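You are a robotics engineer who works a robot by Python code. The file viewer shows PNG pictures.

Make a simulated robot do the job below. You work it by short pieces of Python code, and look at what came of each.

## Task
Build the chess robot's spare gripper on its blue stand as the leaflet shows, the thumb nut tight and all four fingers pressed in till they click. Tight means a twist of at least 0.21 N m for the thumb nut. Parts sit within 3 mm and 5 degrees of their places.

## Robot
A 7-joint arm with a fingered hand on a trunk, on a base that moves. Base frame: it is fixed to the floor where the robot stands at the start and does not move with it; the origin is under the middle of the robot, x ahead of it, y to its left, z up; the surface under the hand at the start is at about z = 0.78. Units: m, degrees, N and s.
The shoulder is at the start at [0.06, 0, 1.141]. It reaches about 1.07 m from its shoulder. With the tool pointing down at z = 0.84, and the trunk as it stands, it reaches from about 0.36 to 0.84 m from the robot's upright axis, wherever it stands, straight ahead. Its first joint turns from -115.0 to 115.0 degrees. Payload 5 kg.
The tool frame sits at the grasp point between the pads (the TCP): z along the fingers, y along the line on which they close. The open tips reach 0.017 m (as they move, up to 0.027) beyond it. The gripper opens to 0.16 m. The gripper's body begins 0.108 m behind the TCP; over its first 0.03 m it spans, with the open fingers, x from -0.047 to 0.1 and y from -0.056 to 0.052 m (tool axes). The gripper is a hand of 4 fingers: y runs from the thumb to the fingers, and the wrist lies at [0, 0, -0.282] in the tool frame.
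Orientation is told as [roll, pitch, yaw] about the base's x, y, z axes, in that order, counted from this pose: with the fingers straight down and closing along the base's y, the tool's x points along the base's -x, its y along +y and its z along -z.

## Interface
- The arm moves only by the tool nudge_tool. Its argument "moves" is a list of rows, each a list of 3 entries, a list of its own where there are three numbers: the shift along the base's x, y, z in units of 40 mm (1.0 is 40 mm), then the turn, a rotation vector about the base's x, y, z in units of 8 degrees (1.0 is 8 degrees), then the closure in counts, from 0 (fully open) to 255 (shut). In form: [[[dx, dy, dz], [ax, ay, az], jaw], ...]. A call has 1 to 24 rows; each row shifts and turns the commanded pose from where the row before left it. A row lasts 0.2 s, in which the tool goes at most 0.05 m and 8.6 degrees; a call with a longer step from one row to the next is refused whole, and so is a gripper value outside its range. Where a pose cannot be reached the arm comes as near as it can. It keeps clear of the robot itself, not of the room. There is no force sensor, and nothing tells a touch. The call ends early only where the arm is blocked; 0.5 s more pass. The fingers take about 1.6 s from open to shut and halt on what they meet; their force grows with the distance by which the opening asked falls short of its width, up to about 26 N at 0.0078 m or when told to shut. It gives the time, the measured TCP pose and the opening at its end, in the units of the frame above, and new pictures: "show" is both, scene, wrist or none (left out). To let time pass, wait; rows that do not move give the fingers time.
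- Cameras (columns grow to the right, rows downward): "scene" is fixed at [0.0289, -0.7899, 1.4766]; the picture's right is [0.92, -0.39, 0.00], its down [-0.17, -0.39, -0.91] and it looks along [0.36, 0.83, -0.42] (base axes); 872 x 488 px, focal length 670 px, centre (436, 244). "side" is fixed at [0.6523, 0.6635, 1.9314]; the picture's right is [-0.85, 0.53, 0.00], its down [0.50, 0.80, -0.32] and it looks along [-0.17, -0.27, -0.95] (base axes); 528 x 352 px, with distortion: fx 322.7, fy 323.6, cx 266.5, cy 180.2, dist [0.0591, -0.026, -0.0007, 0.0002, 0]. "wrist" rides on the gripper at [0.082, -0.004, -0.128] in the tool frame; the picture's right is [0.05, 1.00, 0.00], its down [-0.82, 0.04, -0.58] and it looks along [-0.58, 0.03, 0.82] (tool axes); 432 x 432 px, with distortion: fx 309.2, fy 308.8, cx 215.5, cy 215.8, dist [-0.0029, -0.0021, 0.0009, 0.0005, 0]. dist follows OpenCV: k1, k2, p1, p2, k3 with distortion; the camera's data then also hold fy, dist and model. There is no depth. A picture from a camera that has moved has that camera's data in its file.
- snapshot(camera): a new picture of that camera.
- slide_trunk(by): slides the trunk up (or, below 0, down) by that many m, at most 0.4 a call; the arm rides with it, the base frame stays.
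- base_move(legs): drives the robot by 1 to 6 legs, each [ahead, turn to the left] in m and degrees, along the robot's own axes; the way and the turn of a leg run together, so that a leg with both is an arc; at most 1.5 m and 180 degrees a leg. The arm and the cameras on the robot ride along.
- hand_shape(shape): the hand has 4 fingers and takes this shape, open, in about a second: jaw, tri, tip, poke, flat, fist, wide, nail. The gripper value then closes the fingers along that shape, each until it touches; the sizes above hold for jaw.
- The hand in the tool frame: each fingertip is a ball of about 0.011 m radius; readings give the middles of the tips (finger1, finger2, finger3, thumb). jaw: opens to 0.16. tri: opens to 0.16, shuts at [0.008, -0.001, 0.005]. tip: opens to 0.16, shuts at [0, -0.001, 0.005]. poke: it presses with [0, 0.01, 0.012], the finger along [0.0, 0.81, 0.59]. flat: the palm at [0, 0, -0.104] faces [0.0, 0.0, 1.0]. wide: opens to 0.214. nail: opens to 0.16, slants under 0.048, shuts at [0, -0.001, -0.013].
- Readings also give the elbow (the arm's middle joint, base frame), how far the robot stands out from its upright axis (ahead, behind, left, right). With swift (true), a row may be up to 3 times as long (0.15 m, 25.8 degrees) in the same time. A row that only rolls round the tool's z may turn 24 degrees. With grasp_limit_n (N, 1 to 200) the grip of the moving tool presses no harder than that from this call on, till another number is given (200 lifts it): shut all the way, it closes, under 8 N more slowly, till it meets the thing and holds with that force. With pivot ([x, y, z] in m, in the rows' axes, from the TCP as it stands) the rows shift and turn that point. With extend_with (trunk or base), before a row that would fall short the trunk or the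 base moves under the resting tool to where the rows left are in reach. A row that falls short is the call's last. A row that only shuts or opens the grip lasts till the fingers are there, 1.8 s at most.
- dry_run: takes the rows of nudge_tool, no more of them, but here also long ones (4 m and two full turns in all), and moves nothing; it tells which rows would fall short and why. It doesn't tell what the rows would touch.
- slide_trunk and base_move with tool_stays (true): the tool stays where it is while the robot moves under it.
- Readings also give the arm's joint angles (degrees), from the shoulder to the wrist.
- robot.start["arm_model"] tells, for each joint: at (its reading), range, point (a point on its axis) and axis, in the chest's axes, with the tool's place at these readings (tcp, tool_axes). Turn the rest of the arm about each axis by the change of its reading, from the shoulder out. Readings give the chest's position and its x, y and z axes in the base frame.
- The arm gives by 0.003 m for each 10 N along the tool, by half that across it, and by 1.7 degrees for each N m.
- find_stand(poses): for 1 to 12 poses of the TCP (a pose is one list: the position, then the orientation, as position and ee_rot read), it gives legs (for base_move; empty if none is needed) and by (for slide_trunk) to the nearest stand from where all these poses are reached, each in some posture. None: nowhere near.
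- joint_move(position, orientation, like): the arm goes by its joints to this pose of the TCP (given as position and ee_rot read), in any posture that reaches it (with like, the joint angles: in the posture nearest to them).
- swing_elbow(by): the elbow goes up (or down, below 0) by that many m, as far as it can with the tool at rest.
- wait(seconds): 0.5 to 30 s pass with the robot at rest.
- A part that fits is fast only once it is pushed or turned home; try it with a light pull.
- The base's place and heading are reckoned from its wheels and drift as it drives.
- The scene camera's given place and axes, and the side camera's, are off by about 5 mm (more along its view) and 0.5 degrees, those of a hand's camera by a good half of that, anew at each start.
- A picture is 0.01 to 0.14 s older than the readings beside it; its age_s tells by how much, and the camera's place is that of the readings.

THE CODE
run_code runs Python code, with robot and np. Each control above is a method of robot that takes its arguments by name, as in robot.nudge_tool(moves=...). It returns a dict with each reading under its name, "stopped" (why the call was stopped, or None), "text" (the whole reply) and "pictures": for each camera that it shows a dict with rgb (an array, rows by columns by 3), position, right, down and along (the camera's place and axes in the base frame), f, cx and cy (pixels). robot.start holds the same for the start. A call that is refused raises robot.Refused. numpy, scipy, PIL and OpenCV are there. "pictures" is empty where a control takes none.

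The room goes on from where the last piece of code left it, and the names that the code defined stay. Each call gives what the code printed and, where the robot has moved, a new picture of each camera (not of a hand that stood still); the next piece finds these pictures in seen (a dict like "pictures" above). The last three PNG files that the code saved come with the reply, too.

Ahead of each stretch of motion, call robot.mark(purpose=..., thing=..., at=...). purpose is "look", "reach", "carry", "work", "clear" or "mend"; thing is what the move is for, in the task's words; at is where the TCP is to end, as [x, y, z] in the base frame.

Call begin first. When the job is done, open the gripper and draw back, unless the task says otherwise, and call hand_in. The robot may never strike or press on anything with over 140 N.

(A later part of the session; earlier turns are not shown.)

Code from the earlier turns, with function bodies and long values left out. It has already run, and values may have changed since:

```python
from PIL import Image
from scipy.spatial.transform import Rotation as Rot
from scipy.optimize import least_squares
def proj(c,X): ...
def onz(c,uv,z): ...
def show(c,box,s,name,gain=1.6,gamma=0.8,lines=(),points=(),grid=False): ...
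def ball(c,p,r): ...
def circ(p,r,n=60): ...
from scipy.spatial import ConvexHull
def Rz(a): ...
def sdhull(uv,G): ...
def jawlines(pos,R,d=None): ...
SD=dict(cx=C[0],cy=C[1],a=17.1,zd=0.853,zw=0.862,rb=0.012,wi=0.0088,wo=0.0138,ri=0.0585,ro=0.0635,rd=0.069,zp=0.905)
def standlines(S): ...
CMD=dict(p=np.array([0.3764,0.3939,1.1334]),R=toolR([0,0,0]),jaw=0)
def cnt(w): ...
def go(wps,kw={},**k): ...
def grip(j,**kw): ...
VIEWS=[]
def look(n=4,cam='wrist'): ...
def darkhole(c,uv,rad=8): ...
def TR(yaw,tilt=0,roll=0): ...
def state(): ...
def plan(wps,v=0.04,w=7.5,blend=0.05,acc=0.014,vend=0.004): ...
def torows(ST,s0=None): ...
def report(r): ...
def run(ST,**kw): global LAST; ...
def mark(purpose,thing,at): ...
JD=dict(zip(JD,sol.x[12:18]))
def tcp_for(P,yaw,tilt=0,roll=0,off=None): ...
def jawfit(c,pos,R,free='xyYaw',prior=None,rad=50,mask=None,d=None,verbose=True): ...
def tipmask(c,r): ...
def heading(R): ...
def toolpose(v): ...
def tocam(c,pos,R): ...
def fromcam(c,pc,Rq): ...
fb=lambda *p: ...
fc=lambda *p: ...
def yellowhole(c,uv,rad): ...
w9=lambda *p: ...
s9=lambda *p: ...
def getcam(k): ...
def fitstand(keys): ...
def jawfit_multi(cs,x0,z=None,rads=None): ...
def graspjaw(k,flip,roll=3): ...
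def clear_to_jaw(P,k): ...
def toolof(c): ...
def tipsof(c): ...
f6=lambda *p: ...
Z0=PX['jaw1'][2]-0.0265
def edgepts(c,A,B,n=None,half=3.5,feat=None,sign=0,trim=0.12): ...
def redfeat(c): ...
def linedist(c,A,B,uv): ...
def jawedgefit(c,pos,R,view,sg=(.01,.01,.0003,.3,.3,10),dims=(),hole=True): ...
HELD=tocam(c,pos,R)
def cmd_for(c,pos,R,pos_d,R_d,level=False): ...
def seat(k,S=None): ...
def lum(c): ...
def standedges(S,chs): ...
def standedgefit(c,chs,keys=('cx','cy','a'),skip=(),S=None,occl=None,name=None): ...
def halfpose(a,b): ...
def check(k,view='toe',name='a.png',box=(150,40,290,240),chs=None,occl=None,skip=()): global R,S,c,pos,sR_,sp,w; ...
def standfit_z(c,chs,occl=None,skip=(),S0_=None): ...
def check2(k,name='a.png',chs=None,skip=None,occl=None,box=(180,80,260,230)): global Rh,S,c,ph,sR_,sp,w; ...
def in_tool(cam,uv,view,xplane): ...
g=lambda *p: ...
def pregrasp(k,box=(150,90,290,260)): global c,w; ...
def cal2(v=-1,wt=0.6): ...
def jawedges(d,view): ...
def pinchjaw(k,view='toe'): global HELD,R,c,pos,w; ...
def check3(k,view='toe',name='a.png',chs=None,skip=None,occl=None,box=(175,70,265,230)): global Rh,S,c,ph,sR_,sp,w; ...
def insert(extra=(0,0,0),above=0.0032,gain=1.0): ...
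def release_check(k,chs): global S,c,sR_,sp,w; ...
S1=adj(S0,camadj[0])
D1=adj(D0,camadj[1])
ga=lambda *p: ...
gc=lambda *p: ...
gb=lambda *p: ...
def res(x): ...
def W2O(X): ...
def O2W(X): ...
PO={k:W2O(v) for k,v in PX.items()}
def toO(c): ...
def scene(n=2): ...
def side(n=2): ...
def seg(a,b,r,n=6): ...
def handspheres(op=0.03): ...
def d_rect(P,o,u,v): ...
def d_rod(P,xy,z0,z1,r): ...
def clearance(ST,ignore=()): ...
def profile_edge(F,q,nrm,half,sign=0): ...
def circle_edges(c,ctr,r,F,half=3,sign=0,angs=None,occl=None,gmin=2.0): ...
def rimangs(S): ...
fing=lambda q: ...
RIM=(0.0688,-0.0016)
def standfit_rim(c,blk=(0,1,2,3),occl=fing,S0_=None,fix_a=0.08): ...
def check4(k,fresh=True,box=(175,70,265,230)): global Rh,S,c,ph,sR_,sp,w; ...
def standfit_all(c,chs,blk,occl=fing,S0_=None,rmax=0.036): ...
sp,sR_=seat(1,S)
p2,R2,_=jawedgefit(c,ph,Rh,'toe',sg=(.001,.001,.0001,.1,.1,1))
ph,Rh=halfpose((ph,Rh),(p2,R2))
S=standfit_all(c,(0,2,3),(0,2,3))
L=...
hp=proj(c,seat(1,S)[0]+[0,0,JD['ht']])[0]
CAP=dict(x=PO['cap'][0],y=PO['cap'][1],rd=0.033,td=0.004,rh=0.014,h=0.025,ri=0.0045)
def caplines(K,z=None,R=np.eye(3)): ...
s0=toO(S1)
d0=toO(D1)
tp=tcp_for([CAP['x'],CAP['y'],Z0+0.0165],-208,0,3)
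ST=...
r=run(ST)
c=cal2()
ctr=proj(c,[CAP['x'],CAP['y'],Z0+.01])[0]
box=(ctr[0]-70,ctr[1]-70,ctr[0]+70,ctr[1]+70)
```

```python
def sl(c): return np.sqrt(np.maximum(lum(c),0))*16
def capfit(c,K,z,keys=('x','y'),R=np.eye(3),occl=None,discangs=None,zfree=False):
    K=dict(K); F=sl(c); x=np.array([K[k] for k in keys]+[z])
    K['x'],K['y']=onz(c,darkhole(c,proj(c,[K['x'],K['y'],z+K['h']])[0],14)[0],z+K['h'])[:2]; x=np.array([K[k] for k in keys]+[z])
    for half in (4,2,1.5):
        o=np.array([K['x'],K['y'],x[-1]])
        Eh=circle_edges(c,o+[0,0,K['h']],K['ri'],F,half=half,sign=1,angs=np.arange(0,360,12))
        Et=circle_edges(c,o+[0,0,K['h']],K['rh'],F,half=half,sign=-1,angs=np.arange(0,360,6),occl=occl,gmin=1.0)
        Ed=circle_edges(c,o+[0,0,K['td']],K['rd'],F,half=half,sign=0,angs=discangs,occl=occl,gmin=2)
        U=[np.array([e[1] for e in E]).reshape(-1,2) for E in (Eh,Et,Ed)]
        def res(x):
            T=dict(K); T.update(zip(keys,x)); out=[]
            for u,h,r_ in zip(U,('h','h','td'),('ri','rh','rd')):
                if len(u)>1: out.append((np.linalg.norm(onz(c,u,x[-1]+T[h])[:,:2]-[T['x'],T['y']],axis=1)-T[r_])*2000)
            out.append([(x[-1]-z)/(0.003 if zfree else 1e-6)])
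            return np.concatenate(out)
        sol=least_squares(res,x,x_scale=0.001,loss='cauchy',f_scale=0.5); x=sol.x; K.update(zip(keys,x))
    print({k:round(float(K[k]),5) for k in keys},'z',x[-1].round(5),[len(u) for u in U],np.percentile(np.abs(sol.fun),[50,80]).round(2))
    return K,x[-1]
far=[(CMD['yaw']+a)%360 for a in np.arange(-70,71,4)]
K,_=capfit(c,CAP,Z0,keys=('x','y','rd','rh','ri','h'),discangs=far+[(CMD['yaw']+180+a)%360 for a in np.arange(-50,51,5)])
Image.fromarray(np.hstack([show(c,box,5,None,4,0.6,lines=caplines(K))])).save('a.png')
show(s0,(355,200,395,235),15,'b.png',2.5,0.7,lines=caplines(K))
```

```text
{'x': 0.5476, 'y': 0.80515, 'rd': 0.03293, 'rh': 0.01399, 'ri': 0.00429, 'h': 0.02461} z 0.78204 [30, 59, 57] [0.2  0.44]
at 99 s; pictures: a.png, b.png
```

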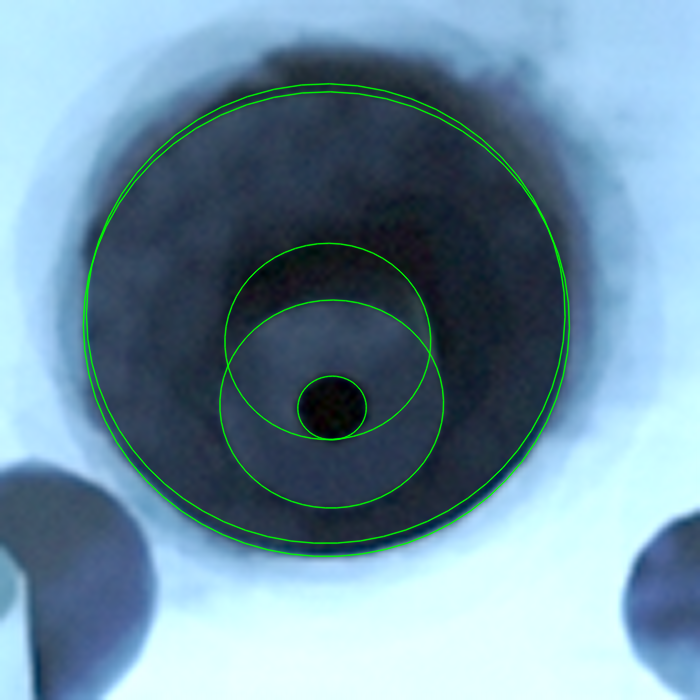

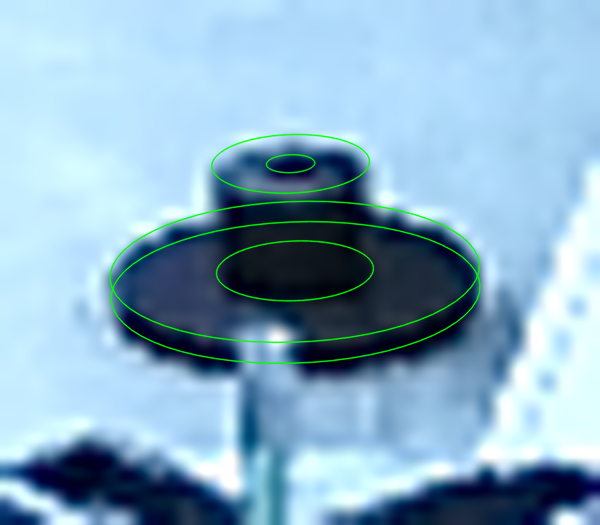

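```python
CAP.update(K); CAP.update(h=0.0245)
tp=tcp_for([CAP['x'],CAP['y'],Z0+0.016],-212,0,2.5)-[0.0004,0.0002,0.0005]
ST=plan([dict(p=tp,roll=2.5,jaw=cnt(0.040))],v=0.02,acc=0.006,vend=0.002); clearance(ST)
r=run(ST)
w=look(6); c=cal2(); VCAP1=len(VIEWS)-1
K,z=capfit(c,CAP,Z0,discangs=[(CMD['yaw']+a)%360 for a in np.r_[-35:36:4,130:231:4]],zfree=True)
box=(130,90,310,270); tw=tipsof(w)
Image.fromarray(np.hstack([show(c,box,4,None,4,0.6,lines=caplines(K,z)+[ball(c,p,0.011) for p in tw]),show(c,box,4,None,4,0.6)])).save('a.png')
pt,Rt=toolof(w); pt=pt+0.6*(CMD['p']-pt); print('hub at pinch height, tool frame',Rt.T@(np.array([K['x'],K['y'],z+0.016])-pt))
```

```text
clearance mm (row, sphere): {'leaflet': (25, 5, 48)}
t 100.5 pos [0.5456, 0.8029, 0.8046] rot [3.0, -0.2, 148.0] err mm [-0.7 -0.5  2. ] deg [-0.32  0.43  0.  ] w 0.0413 stopped None
   tips [0.0, 0.0297, 0.0058] [-0.0006, -0.0319, 0.004] joints [-57.1, 71.6, -39.8, 57.6, 19.6, 78.3, 134.8] chest [0.0696, 0.2202, 1.1405]
{'x': 0.54829, 'y': 0.80473} z 0.78114 [30, 58, 34] [0.17 0.41]
hub at pinch height, tool frame [ 0.0004 -0.0026  0.0054]
at 100 s; pictures: scene, wrist, side, a.png
```

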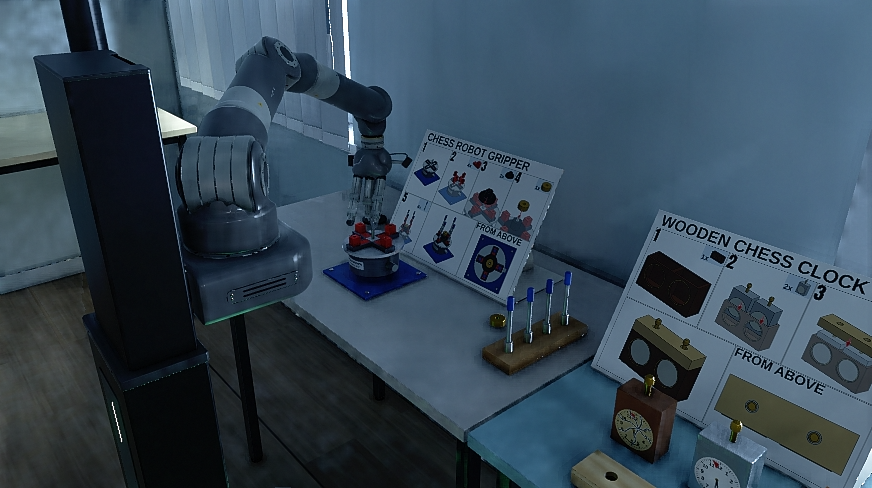

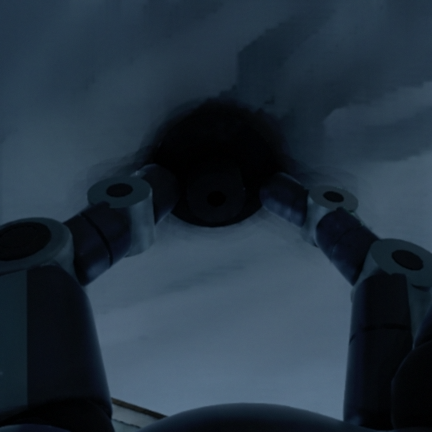

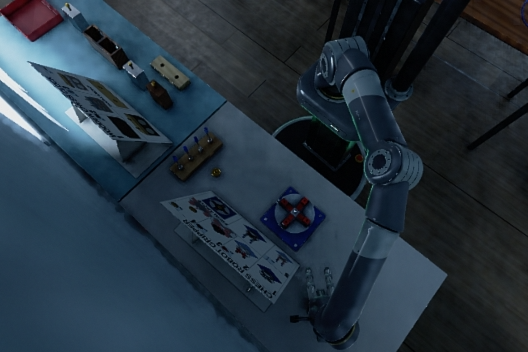

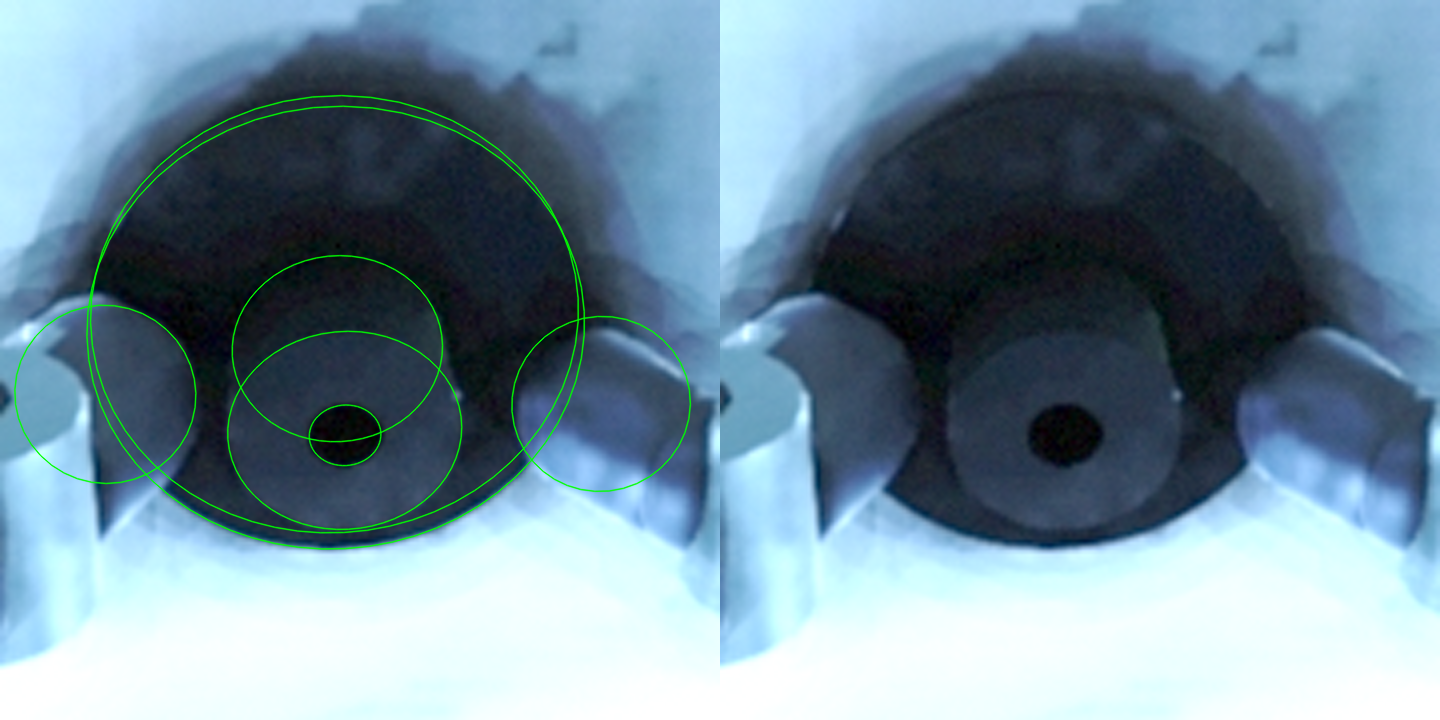

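```python
r=grip(255,grasp_limit_n=10)
w1=look(6); c=cal2(); dang=[(CMD['yaw']+a)%360 for a in np.r_[-35:36:4,130:231:4]]
occ=lambda q: abs(q[1]-192)<22 and abs(q[0]-218)>20
K,z=capfit(c,K,z,discangs=dang,zfree=True,occl=occ)
HELDC=tocam(c,np.array([K['x'],K['y'],z]),np.eye(3))
mark('carry','black cap onto the post',[SD['cx'],SD['cy'],0.892])
r=go([dict(dp=[-0.002,0.002,0.04])],v=0.012,acc=0.005,vend=0.002)
w=look(6); c=cal2(); pos,R=fromcam(c,*HELDC); print(pos)
K2,z2=capfit(c,dict(K,x=pos[0],y=pos[1]),pos[2],discangs=[(CMD['yaw']+a)%360 for a in np.r_[-35:36:4,130:231:4]],zfree=True,occl=occ)
Image.fromarray(np.hstack([show(w1,box,4,None,4,0.6),show(c,box,4,None,4,0.6,lines=caplines(dict(K,x=pos[0],y=pos[1]),pos[2],R))])).save('a.png')
s=scene(3); show(s,(335,160,415,230),12,'b.png',2.2,0.7)
```

```text
t 102.0 pos [0.5456, 0.803, 0.805] rot [2.8, -0.2, 148.0] err mm [-0.7 -0.4  2.4] deg [-0.15  0.33  0.  ] w 0.0274 stopped None
   tips [-0.0008, 0.0217, 0.0059] [-0.0011, -0.0277, 0.0031] joints [-57.1, 71.5, -39.8, 57.7, 19.7, 78.2, 134.8] chest [0.0695, 0.2202, 1.1405]
{'x': 0.54693, 'y': 0.80199} z 0.78221 [30, 32, 37] [0.27 0.67]
6 rows
t 103.6 pos [0.545, 0.8055, 0.8436] rot [2.8, -0.2, 148.0] err mm [0.7 0.1 1. ] deg [-0.15  0.33  0.  ] w 0.026 stopped None
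   tips [0.0002, 0.022, 0.0061] [0.0001, -0.0265, 0.0044] joints [-57.8, 68.3, -40.8, 58.1, 17.2, 81.6, 134.0] chest [0.0697, 0.2203, 1.1405]
[0.5445 0.8043 0.8226]
{'x': 0.54624, 'y': 0.80312} z 0.82516 [30, 30, 44] [0.49 0.79]
at 104 s; pictures: scene, wrist, side, a.png, b.png
```

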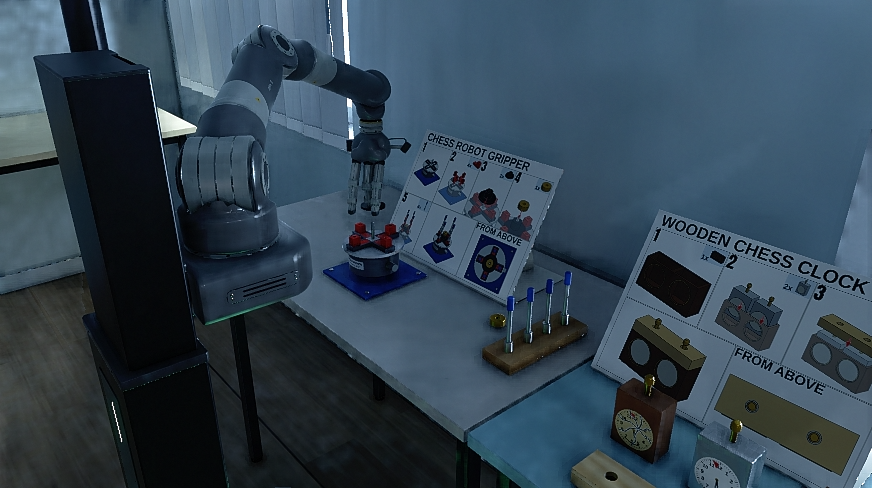

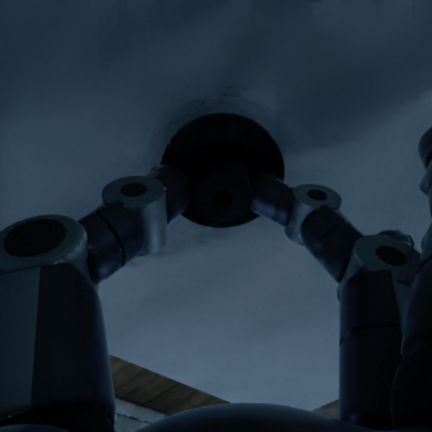

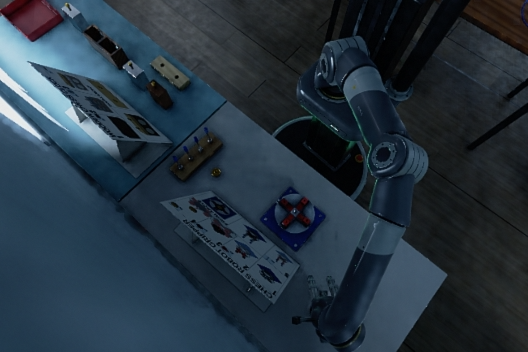

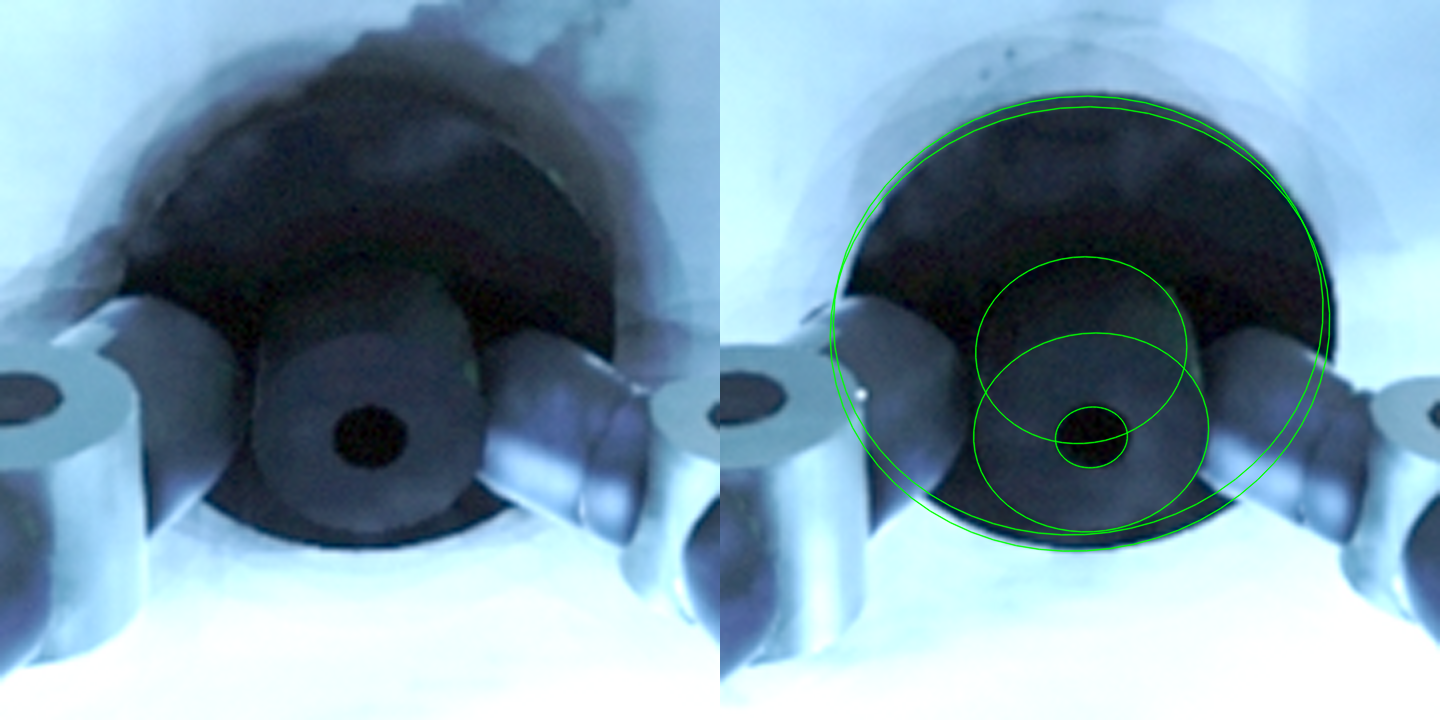

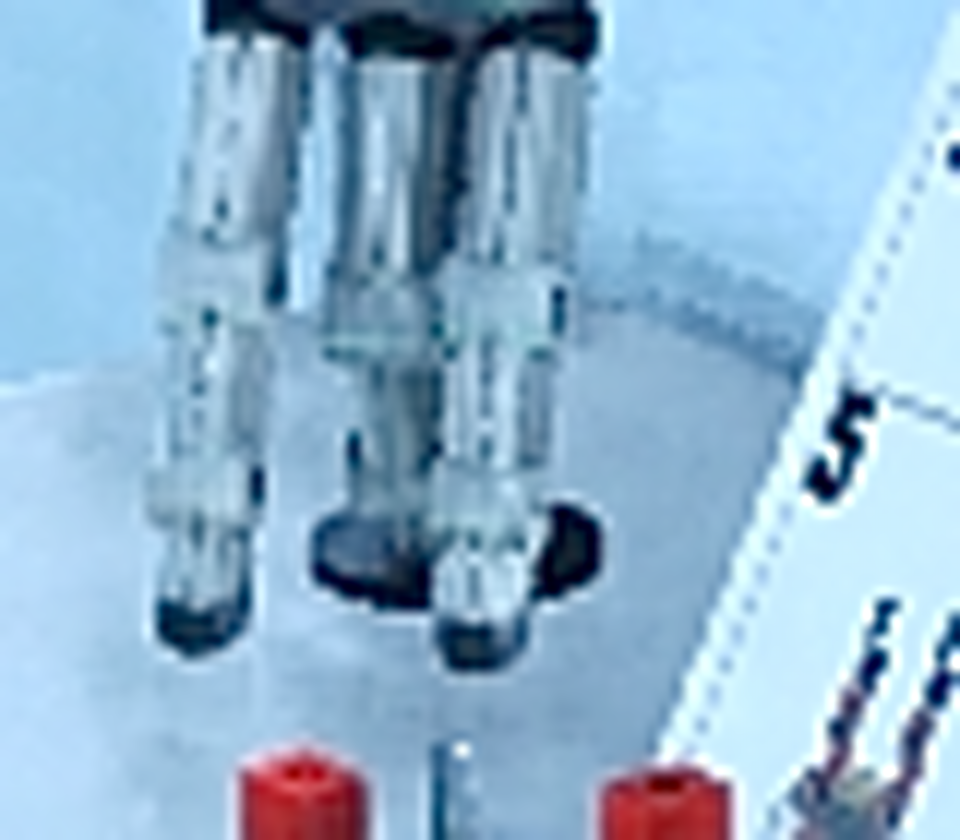

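```python
def circ3(pos,R,h,r_,angs):
    a=np.radians(angs); return np.c_[r_*np.cos(a),r_*np.sin(a),np.full(len(a),h)]@R.T+pos
ALLA=np.arange(0,360,3.0)
def hulledges(c,P,F,half,sign,occl,gmin=1.5,step=3.0):
    uv=proj(c,P); h=ConvexHull(uv); V=uv[h.vertices]; V=np.vstack([V,V[:1]]); s=np.r_[0,np.cumsum(np.linalg.norm(np.diff(V,axis=0),axis=1))]
    ip=lambda t:np.array([np.interp(t%s[-1],s,V[:,0]),np.interp(t%s[-1],s,V[:,1])]); ctr=V.mean(0); out=[]
    for t in np.arange(0,s[-1],step):
        q=ip(t); d=ip(t+1)-ip(t-1); d/=np.linalg.norm(d); n=np.array([-d[1],d[0]]); n*=np.sign(n@(q-ctr))
        if occl and occl(q): continue
        u,g=profile_edge(F,q,n,half,sign)
        if g>gmin: out.append(u)
    return np.array(out).reshape(-1,2)
def posefit(c,pos,R,parts,sg,F,piv=(0,0,0.016),label='',halves=(4,2.5,1.5)):
    """parts: list of (function pos,R -> points whose hull is the outline, sign, occl, weight)"""
    sg=np.array(sg,float); piv=np.array(piv); x=np.zeros(5); Rt=toolof(c)[1] if 'cmd' in c else np.eye(3)
    ax=Rz(c['cmd']['yaw'])
    def model(x):
        p=x*sg; Q=Rot.from_rotvec(ax@np.radians([p[3],p[4],0])).as_matrix()@R
        return pos+R@piv+ax@p[:3]-Q@piv,Q
    for half in halves:
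        U=[hulledges(c,f(*model(x)),F,half,sn,oc) for f,sn,oc,wt in parts]
        def res(x): return np.r_[np.concatenate([sdhull(proj(c,f(*model(x))),u)*wt/0.5 for (f,sn,oc,wt),u in zip(parts,U) if len(u)]),x]
        sol=least_squares(res,x,loss='cauchy',diff_step=None,x_scale='jac'); x=sol.x
    cov=np.linalg.inv(sol.jac.T@sol.jac); ps,Q=model(x)
    print(label,'shift mm',(x[:3]*sg[:3]*1000).round(2),'turn',(x[3:]*sg[3:]).round(2),'+-',(np.sqrt(np.diag(cov))*sg*[1e3,1e3,1e3,1,1]).round(2),'n',[len(u) for u in U],'med',[round(float(np.median(sdhull(proj(c,f(ps,Q)),u))),2) if len(u) else None for (f,sn,oc,wt),u in zip(parts,U)],
          'axis (hand-yaw frame) deg',np.degrees(ax.T@Q[:,2])[:2].round(2))
    return ps,Q
occd=lambda q: (161<q[1]<212 and q[0]<200) or (170<q[1]<218 and q[0]>240) or (q[1]>205 and (q[0]<187 or q[0]>252))
occh=lambda q: abs(q[1]-194)<14
def capparts(K,sd=1):
    return [(lambda p,Q:np.vstack([circ3(p,Q,0,K['rd'],ALLA),circ3(p,Q,K['td'],K['rd'],ALLA)]),sd,occd,1.0),
            (lambda p,Q:circ3(p,Q,K['h'],K['ri'],ALLA),1,None,1.5),
            (lambda p,Q:circ3(p,Q,K['h'],K['rh'],ALLA),-1,occh,0.6)]
w=look(12); c=cal2(); pos,R=fromcam(c,*HELDC)
ps,Q=posefit(c,pos,R,capparts(CAP),(.003,.003,.0007,6,3),sl(c))
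def caplines2(ps,Q): return caplines(dict(CAP,x=ps[0],y=ps[1]),ps[2],Q)
Image.fromarray(np.hstack([show(c,(150,100,300,240),5,None,5,0.6,lines=caplines2(ps,Q)),show(c,(150,100,300,240),5,None,7,0.8)])).save('a.png')
```

```text
shift mm [-0.28  0.47 -0.03] turn [1.61 0.09] +- [0.1  0.06 0.19 0.25 0.15] n [83, 18, 31] med [-0.05, 0.07, -0.05] axis (hand-yaw frame) deg [-0.03 -1.56]
at 104 s; pictures: a.png
```

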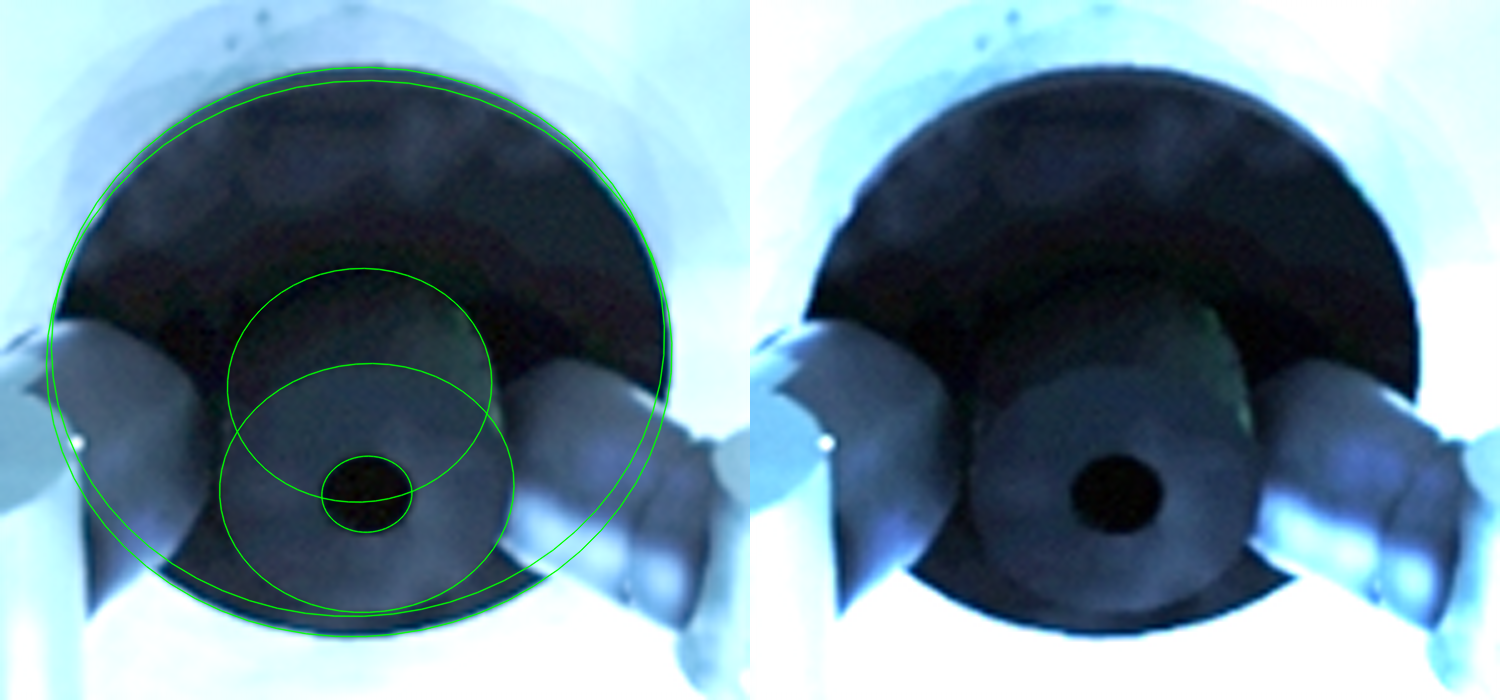

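```python
def toolcal(c):
    p,Rt=toolof(c); return p+0.6*(c['cmd']['p']-p),Rt
def intool(v,pos,R):
    p,Rt=toolcal(VIEWS[v]); return Rt.T@(pos-p),Rt.T@R
def upright_cmd(H,target,yaw):
    """tilt, roll and TCP that stand the held part (pose H in the tool frame) upright with its origin at target"""
    sol=least_squares(lambda x:(TR(yaw,*x)@H[1][:,2])[:2],[0,0]); tilt,roll=sol.x
    return dict(p=np.array(target)-TR(yaw,tilt,roll)@H[0],yaw=yaw,tilt=tilt,roll=roll)
HELDC=tocam(c,ps,Q); H=intool(-1,ps,Q); print(H[0])
g_=upright_cmd(H,[SD['cx'],SD['cy'],SD['zp']+0.005],-118); print(g_)
ST=plan([dict(p=[0.515,0.80,0.93],yaw=-205,blend=0.05),dict(p=[0.44,0.66,0.965],yaw=-165,blend=0.06),dict(g_,p=g_['p']+[0,0,0.025],blend=0.02),g_],v=0.04,acc=0.009,vend=0.002); print(len(ST))
m=clearance(ST); r=robot.dry_run(moves=torows(ST)); print(r['text'])
if m>0.005 and r['text'].startswith('every'):
    r=run(ST)
    w=look(8); c=cal2(); pos,R=fromcam(c,*HELDC); L=[]
    for k in range(4): L+=jawlines(*seat(k))
    show(c,(70,20,370,300),4,'a.png',3,0.6,lines=L+caplines2(pos,R)+standlines(SD))
    s=scene(3); show(s,(335,180,425,265),11,'b.png',2.2,0.7)
```

```text
[0.0011 0.0007 0.0207]
{'p': array([0.4429, 0.4991, 0.9352]), 'yaw': -118, 'tilt': np.float64(-0.2820007518617237), 'roll': np.float64(1.1419291951119959)}
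19
clearance mm (row, sphere): {'leaflet': (40, 0, 48), 'post': (12, 18, 36), 'disc': (57, 18, 36), 'tower0': (42, 18, 36), 'tower1': (41, 18, 21), 'tower2': (40, 18, 21), 'tower3': (41, 18, 36)}
every row is in reach
fingertips at the last pose, as now bent (base frame): [[0.546, 0.479, 0.935], [0.464, 0.489, 0.931], [0.516, 0.427, 0.934], [0.421, 0.511, 0.932]]
t 107.8 pos [0.443, 0.5, 0.936] rot [1.4, -0.6, -118.2] err mm [0.1 0.9 0.8] deg [-0.4  -0.08 -0.2 ] w 0.026 stopped None
   tips [0.0002, 0.022, 0.0061] [0.0001, -0.0265, 0.0044] joints [-55.5, 17.6, -32.2, 127.0, 0.9, 44.8, 45.6] chest [0.0686, 0.2212, 1.1402]
at 108 s; pictures: scene, wrist, side, a.png, b.png
```

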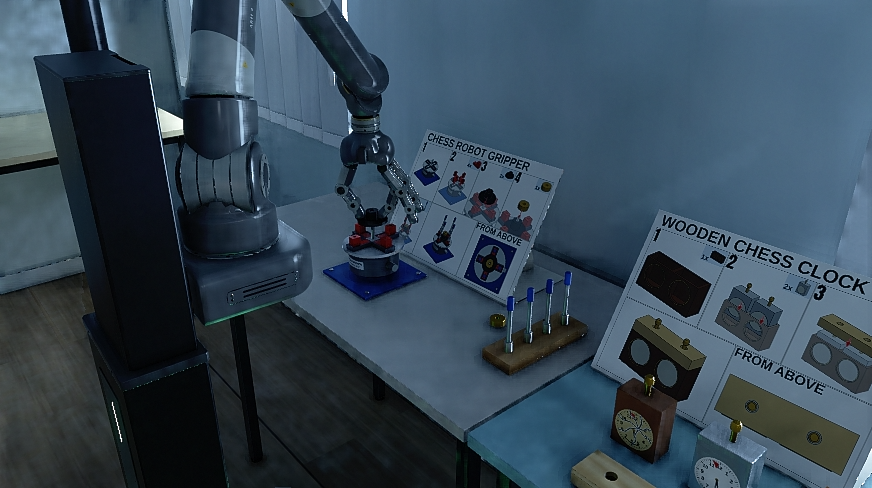

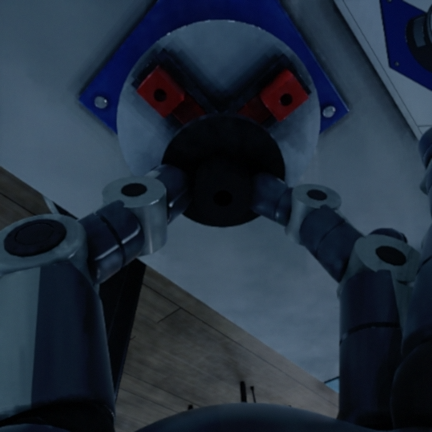

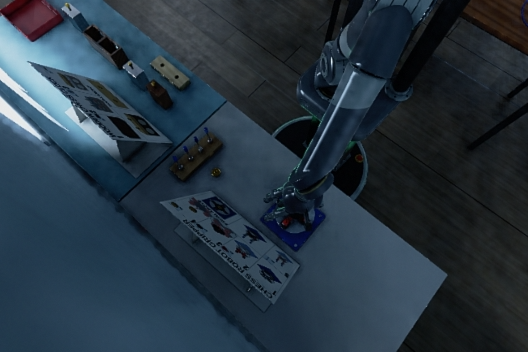

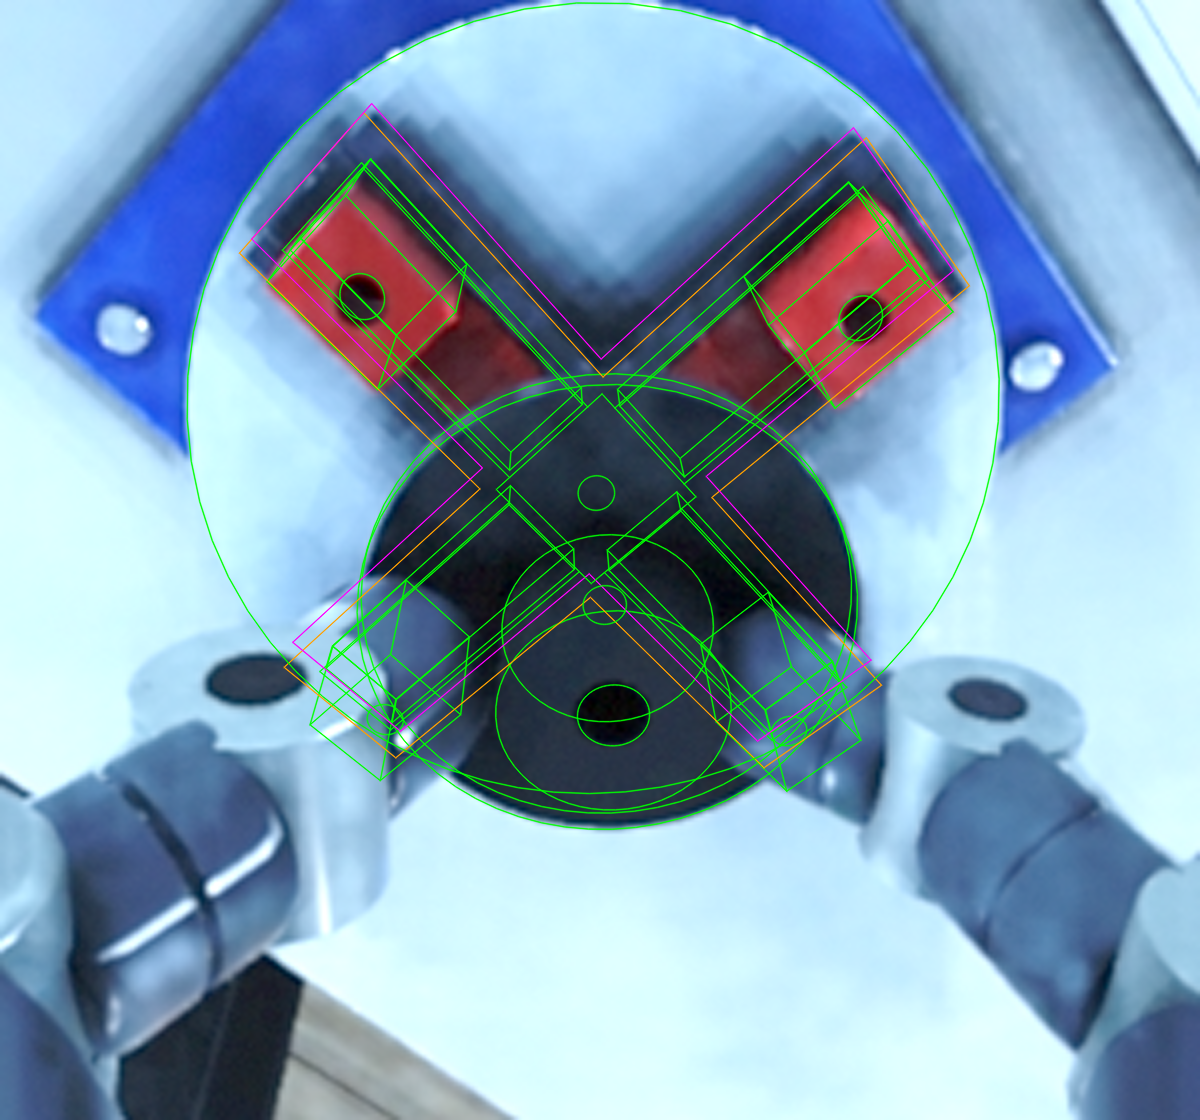

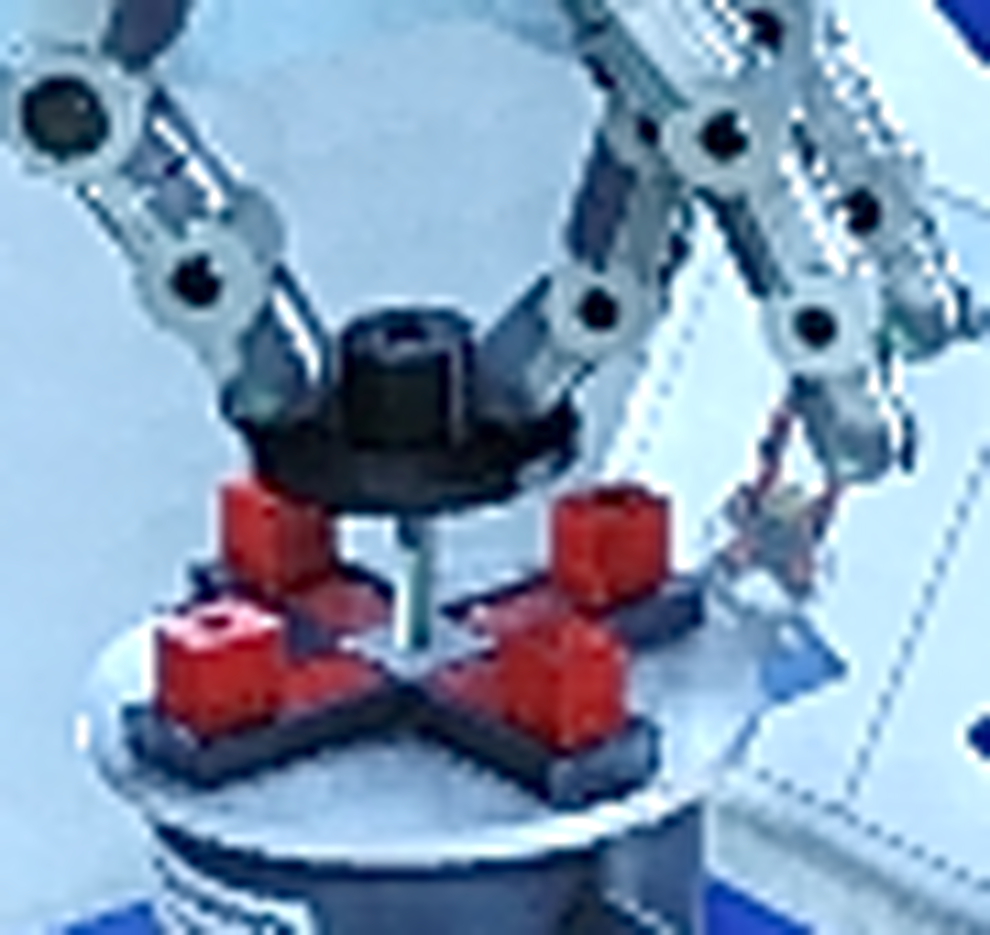

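```python
def rimfit(c,occl,angs=None,S0_=None):
    S=dict(S0_ or SD); F=lum(c); x=np.array([S['cx'],S['cy'],S['zd']])
    for half in (4,2,1.5):
        E=circle_edges(c,x+[0,0,RIM[1]],RIM[0],F,half=half,angs=np.arange(0,360,2.) if angs is None else angs,occl=occl,gmin=2.0); U=np.array([e[1] for e in E])
        sol=least_squares(lambda x:(np.linalg.norm(onz(c,U,x[2]+RIM[1])[:,:2]-x[:2],axis=1)-RIM[0])*1500,x,x_scale=0.001,loss='cauchy',f_scale=0.4); x=sol.x
    dz=x[2]-SD['zd']; S.update(cx=x[0],cy=x[1],zd=x[2],zw=SD['zw']+dz,zp=SD['zp']+dz)
    print('rim',x.round(5),len(U),np.percentile(np.abs(sol.fun),[50,80]).round(2),'+-',(np.sqrt(np.diag(np.linalg.inv(sol.jac.T@sol.jac)))*300).round(2))
    return S
S=rimfit(c,lambda q:q[1]>168)
for k in (0,1):
    hp=seat(k,S)[0]+[0,0,JD['ht']]; X=onz(c,darkhole(c,proj(c,hp)[0],9)[0],hp[2]); print(k,(seat(k,S)[1].T@(X-hp)*1000).round(2))
ps,Q=posefit(c,pos,R,capparts(CAP),(.001,.001,.0003,1,1),sl(c))
print('axis - cap bottom (mm, base axes)',((np.array([S['cx'],S['cy'],S['zp']])-ps)*1000).round(2),' by earlier pose',((np.array([S['cx'],S['cy'],S['zp']])-pos)*1000).round(2),'cap axis',np.degrees(Q[:2,2]).round(2))
```

```text
rim [0.4443 0.4987 0.8605] 104 [0.15 0.24] +- [0.03 0.04 0.12]
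0 [-0.68  0.    0.  ]
1 [-0.42 -0.51  0.  ]
 shift mm [ 1.99  0.44 -3.25] turn [ 1.34 -0.3 ] +- [0.14 0.07 0.23 0.3  0.18] n [81, 18, 22] med [-0.02, 0.26, 0.37] axis (hand-yaw frame) deg [-0.53 -1.54]
axis - cap bottom (mm, base axes) [-0.07  1.07 -2.05]  by earlier pose [-0.32 -1.15 -5.29] cap axis [-1.11  1.19]
at 108 s; pictures: none, as the robot has not moved
```

```python
wprev=VIEWS[-2]
print(darkhole(wprev,(223,198),13)[0],darkhole(w,(223,198),13)[0])
bx=(150,100,300,240)
Image.fromarray(np.hstack([show(c,bx,5,None,5,0.6,lines=caplines2(pos,R)),show(cal2(len(VIEWS)-2),bx,5,None,5,0.6,lines=caplines2(*fromcam(cal2(len(VIEWS)-2),*HELDC)))])).save('a.png')
print(np.degrees(R[:2,2]))
s=scene(4); show(s,(350,200,400,245),20,'b.png',2.2,0.7,lines=caplines2(pos,R)+[np.array([[S['cx'],S['cy'],S['zw']],[S['cx'],S['cy'],S['zp']]])])
```

```text
[222.1588 198.0958] [222.4722 197.7112]
[-0.0737  0.2997]
at 108 s; pictures: a.png, b.png
```

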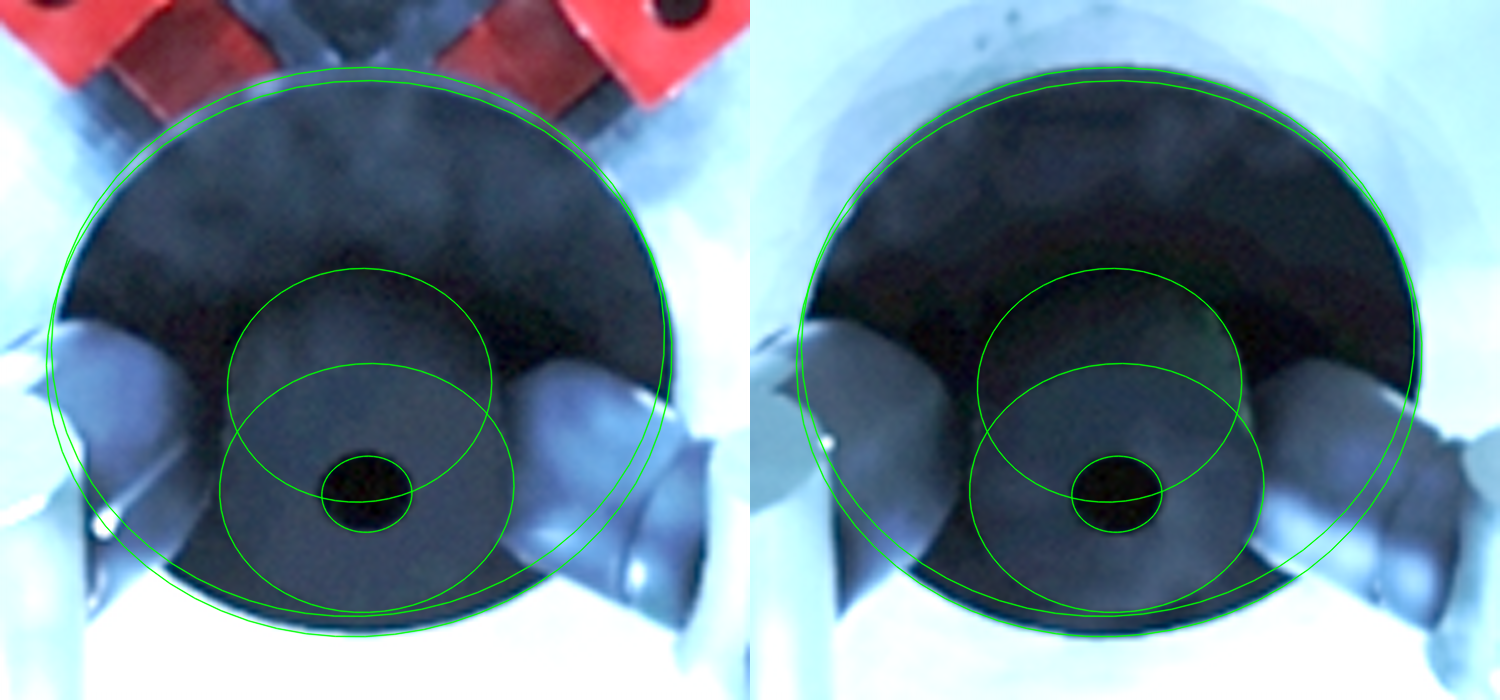

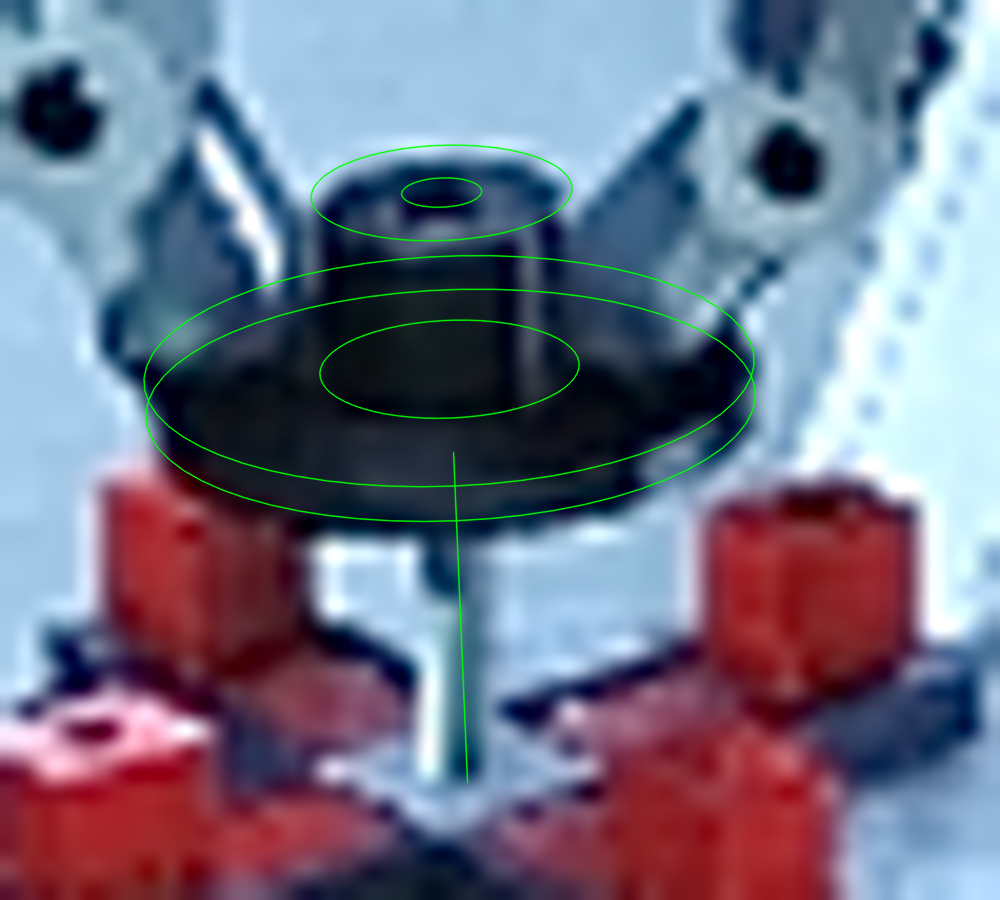

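```python
def hole_px(c,uv=(222,198),rad=13): return darkhole(c,uv,rad)[0]
h0=hole_px(w)
s=state(); ST=[]
for dz in (-0.0015,-0.003,-0.005,-0.007,-0.009,-0.0115):
    q=s.copy(); q[:3]+=[0,-0.0006,dz]; ST.append(q)
r=run(ST)
w=look(6); c=cal2(); pos,R=fromcam(c,*HELDC); S=rimfit(c,lambda q:q[1]>168)
print('hole moved',hole_px(w)-h0,'axis - cap bottom',((np.array([S['cx'],S['cy'],S['zp']])-pos)*1000).round(2))
show(c,bx,6,'a.png',5,0.6,lines=caplines2(pos,R))
s=scene(4); show(s,(350,200,400,245),20,'b.png',2.2,0.7)
```

```text
t 109.6 pos [0.4449, 0.4987, 0.9252] rot [1.4, -0.5, -118.2] err mm [2.  0.2 1.5] deg [-0.31 -0.12 -0.2 ] w 0.0264 stopped None
   tips [-0.0002, 0.0211, 0.0048] [0.0, -0.0269, 0.0038] joints [-54.5, 18.9, -31.4, 127.4, 2.8, 42.9, 44.8] chest [0.0686, 0.2212, 1.1401]
rim [0.4435 0.4993 0.8606] 102 [0.12 0.22] +- [0.03 0.04 0.11]
hole moved [-2.3171  0.3505] axis - cap bottom [-0.99  0.1   5.93]
at 110 s; pictures: scene, wrist, side, a.png, b.png
```

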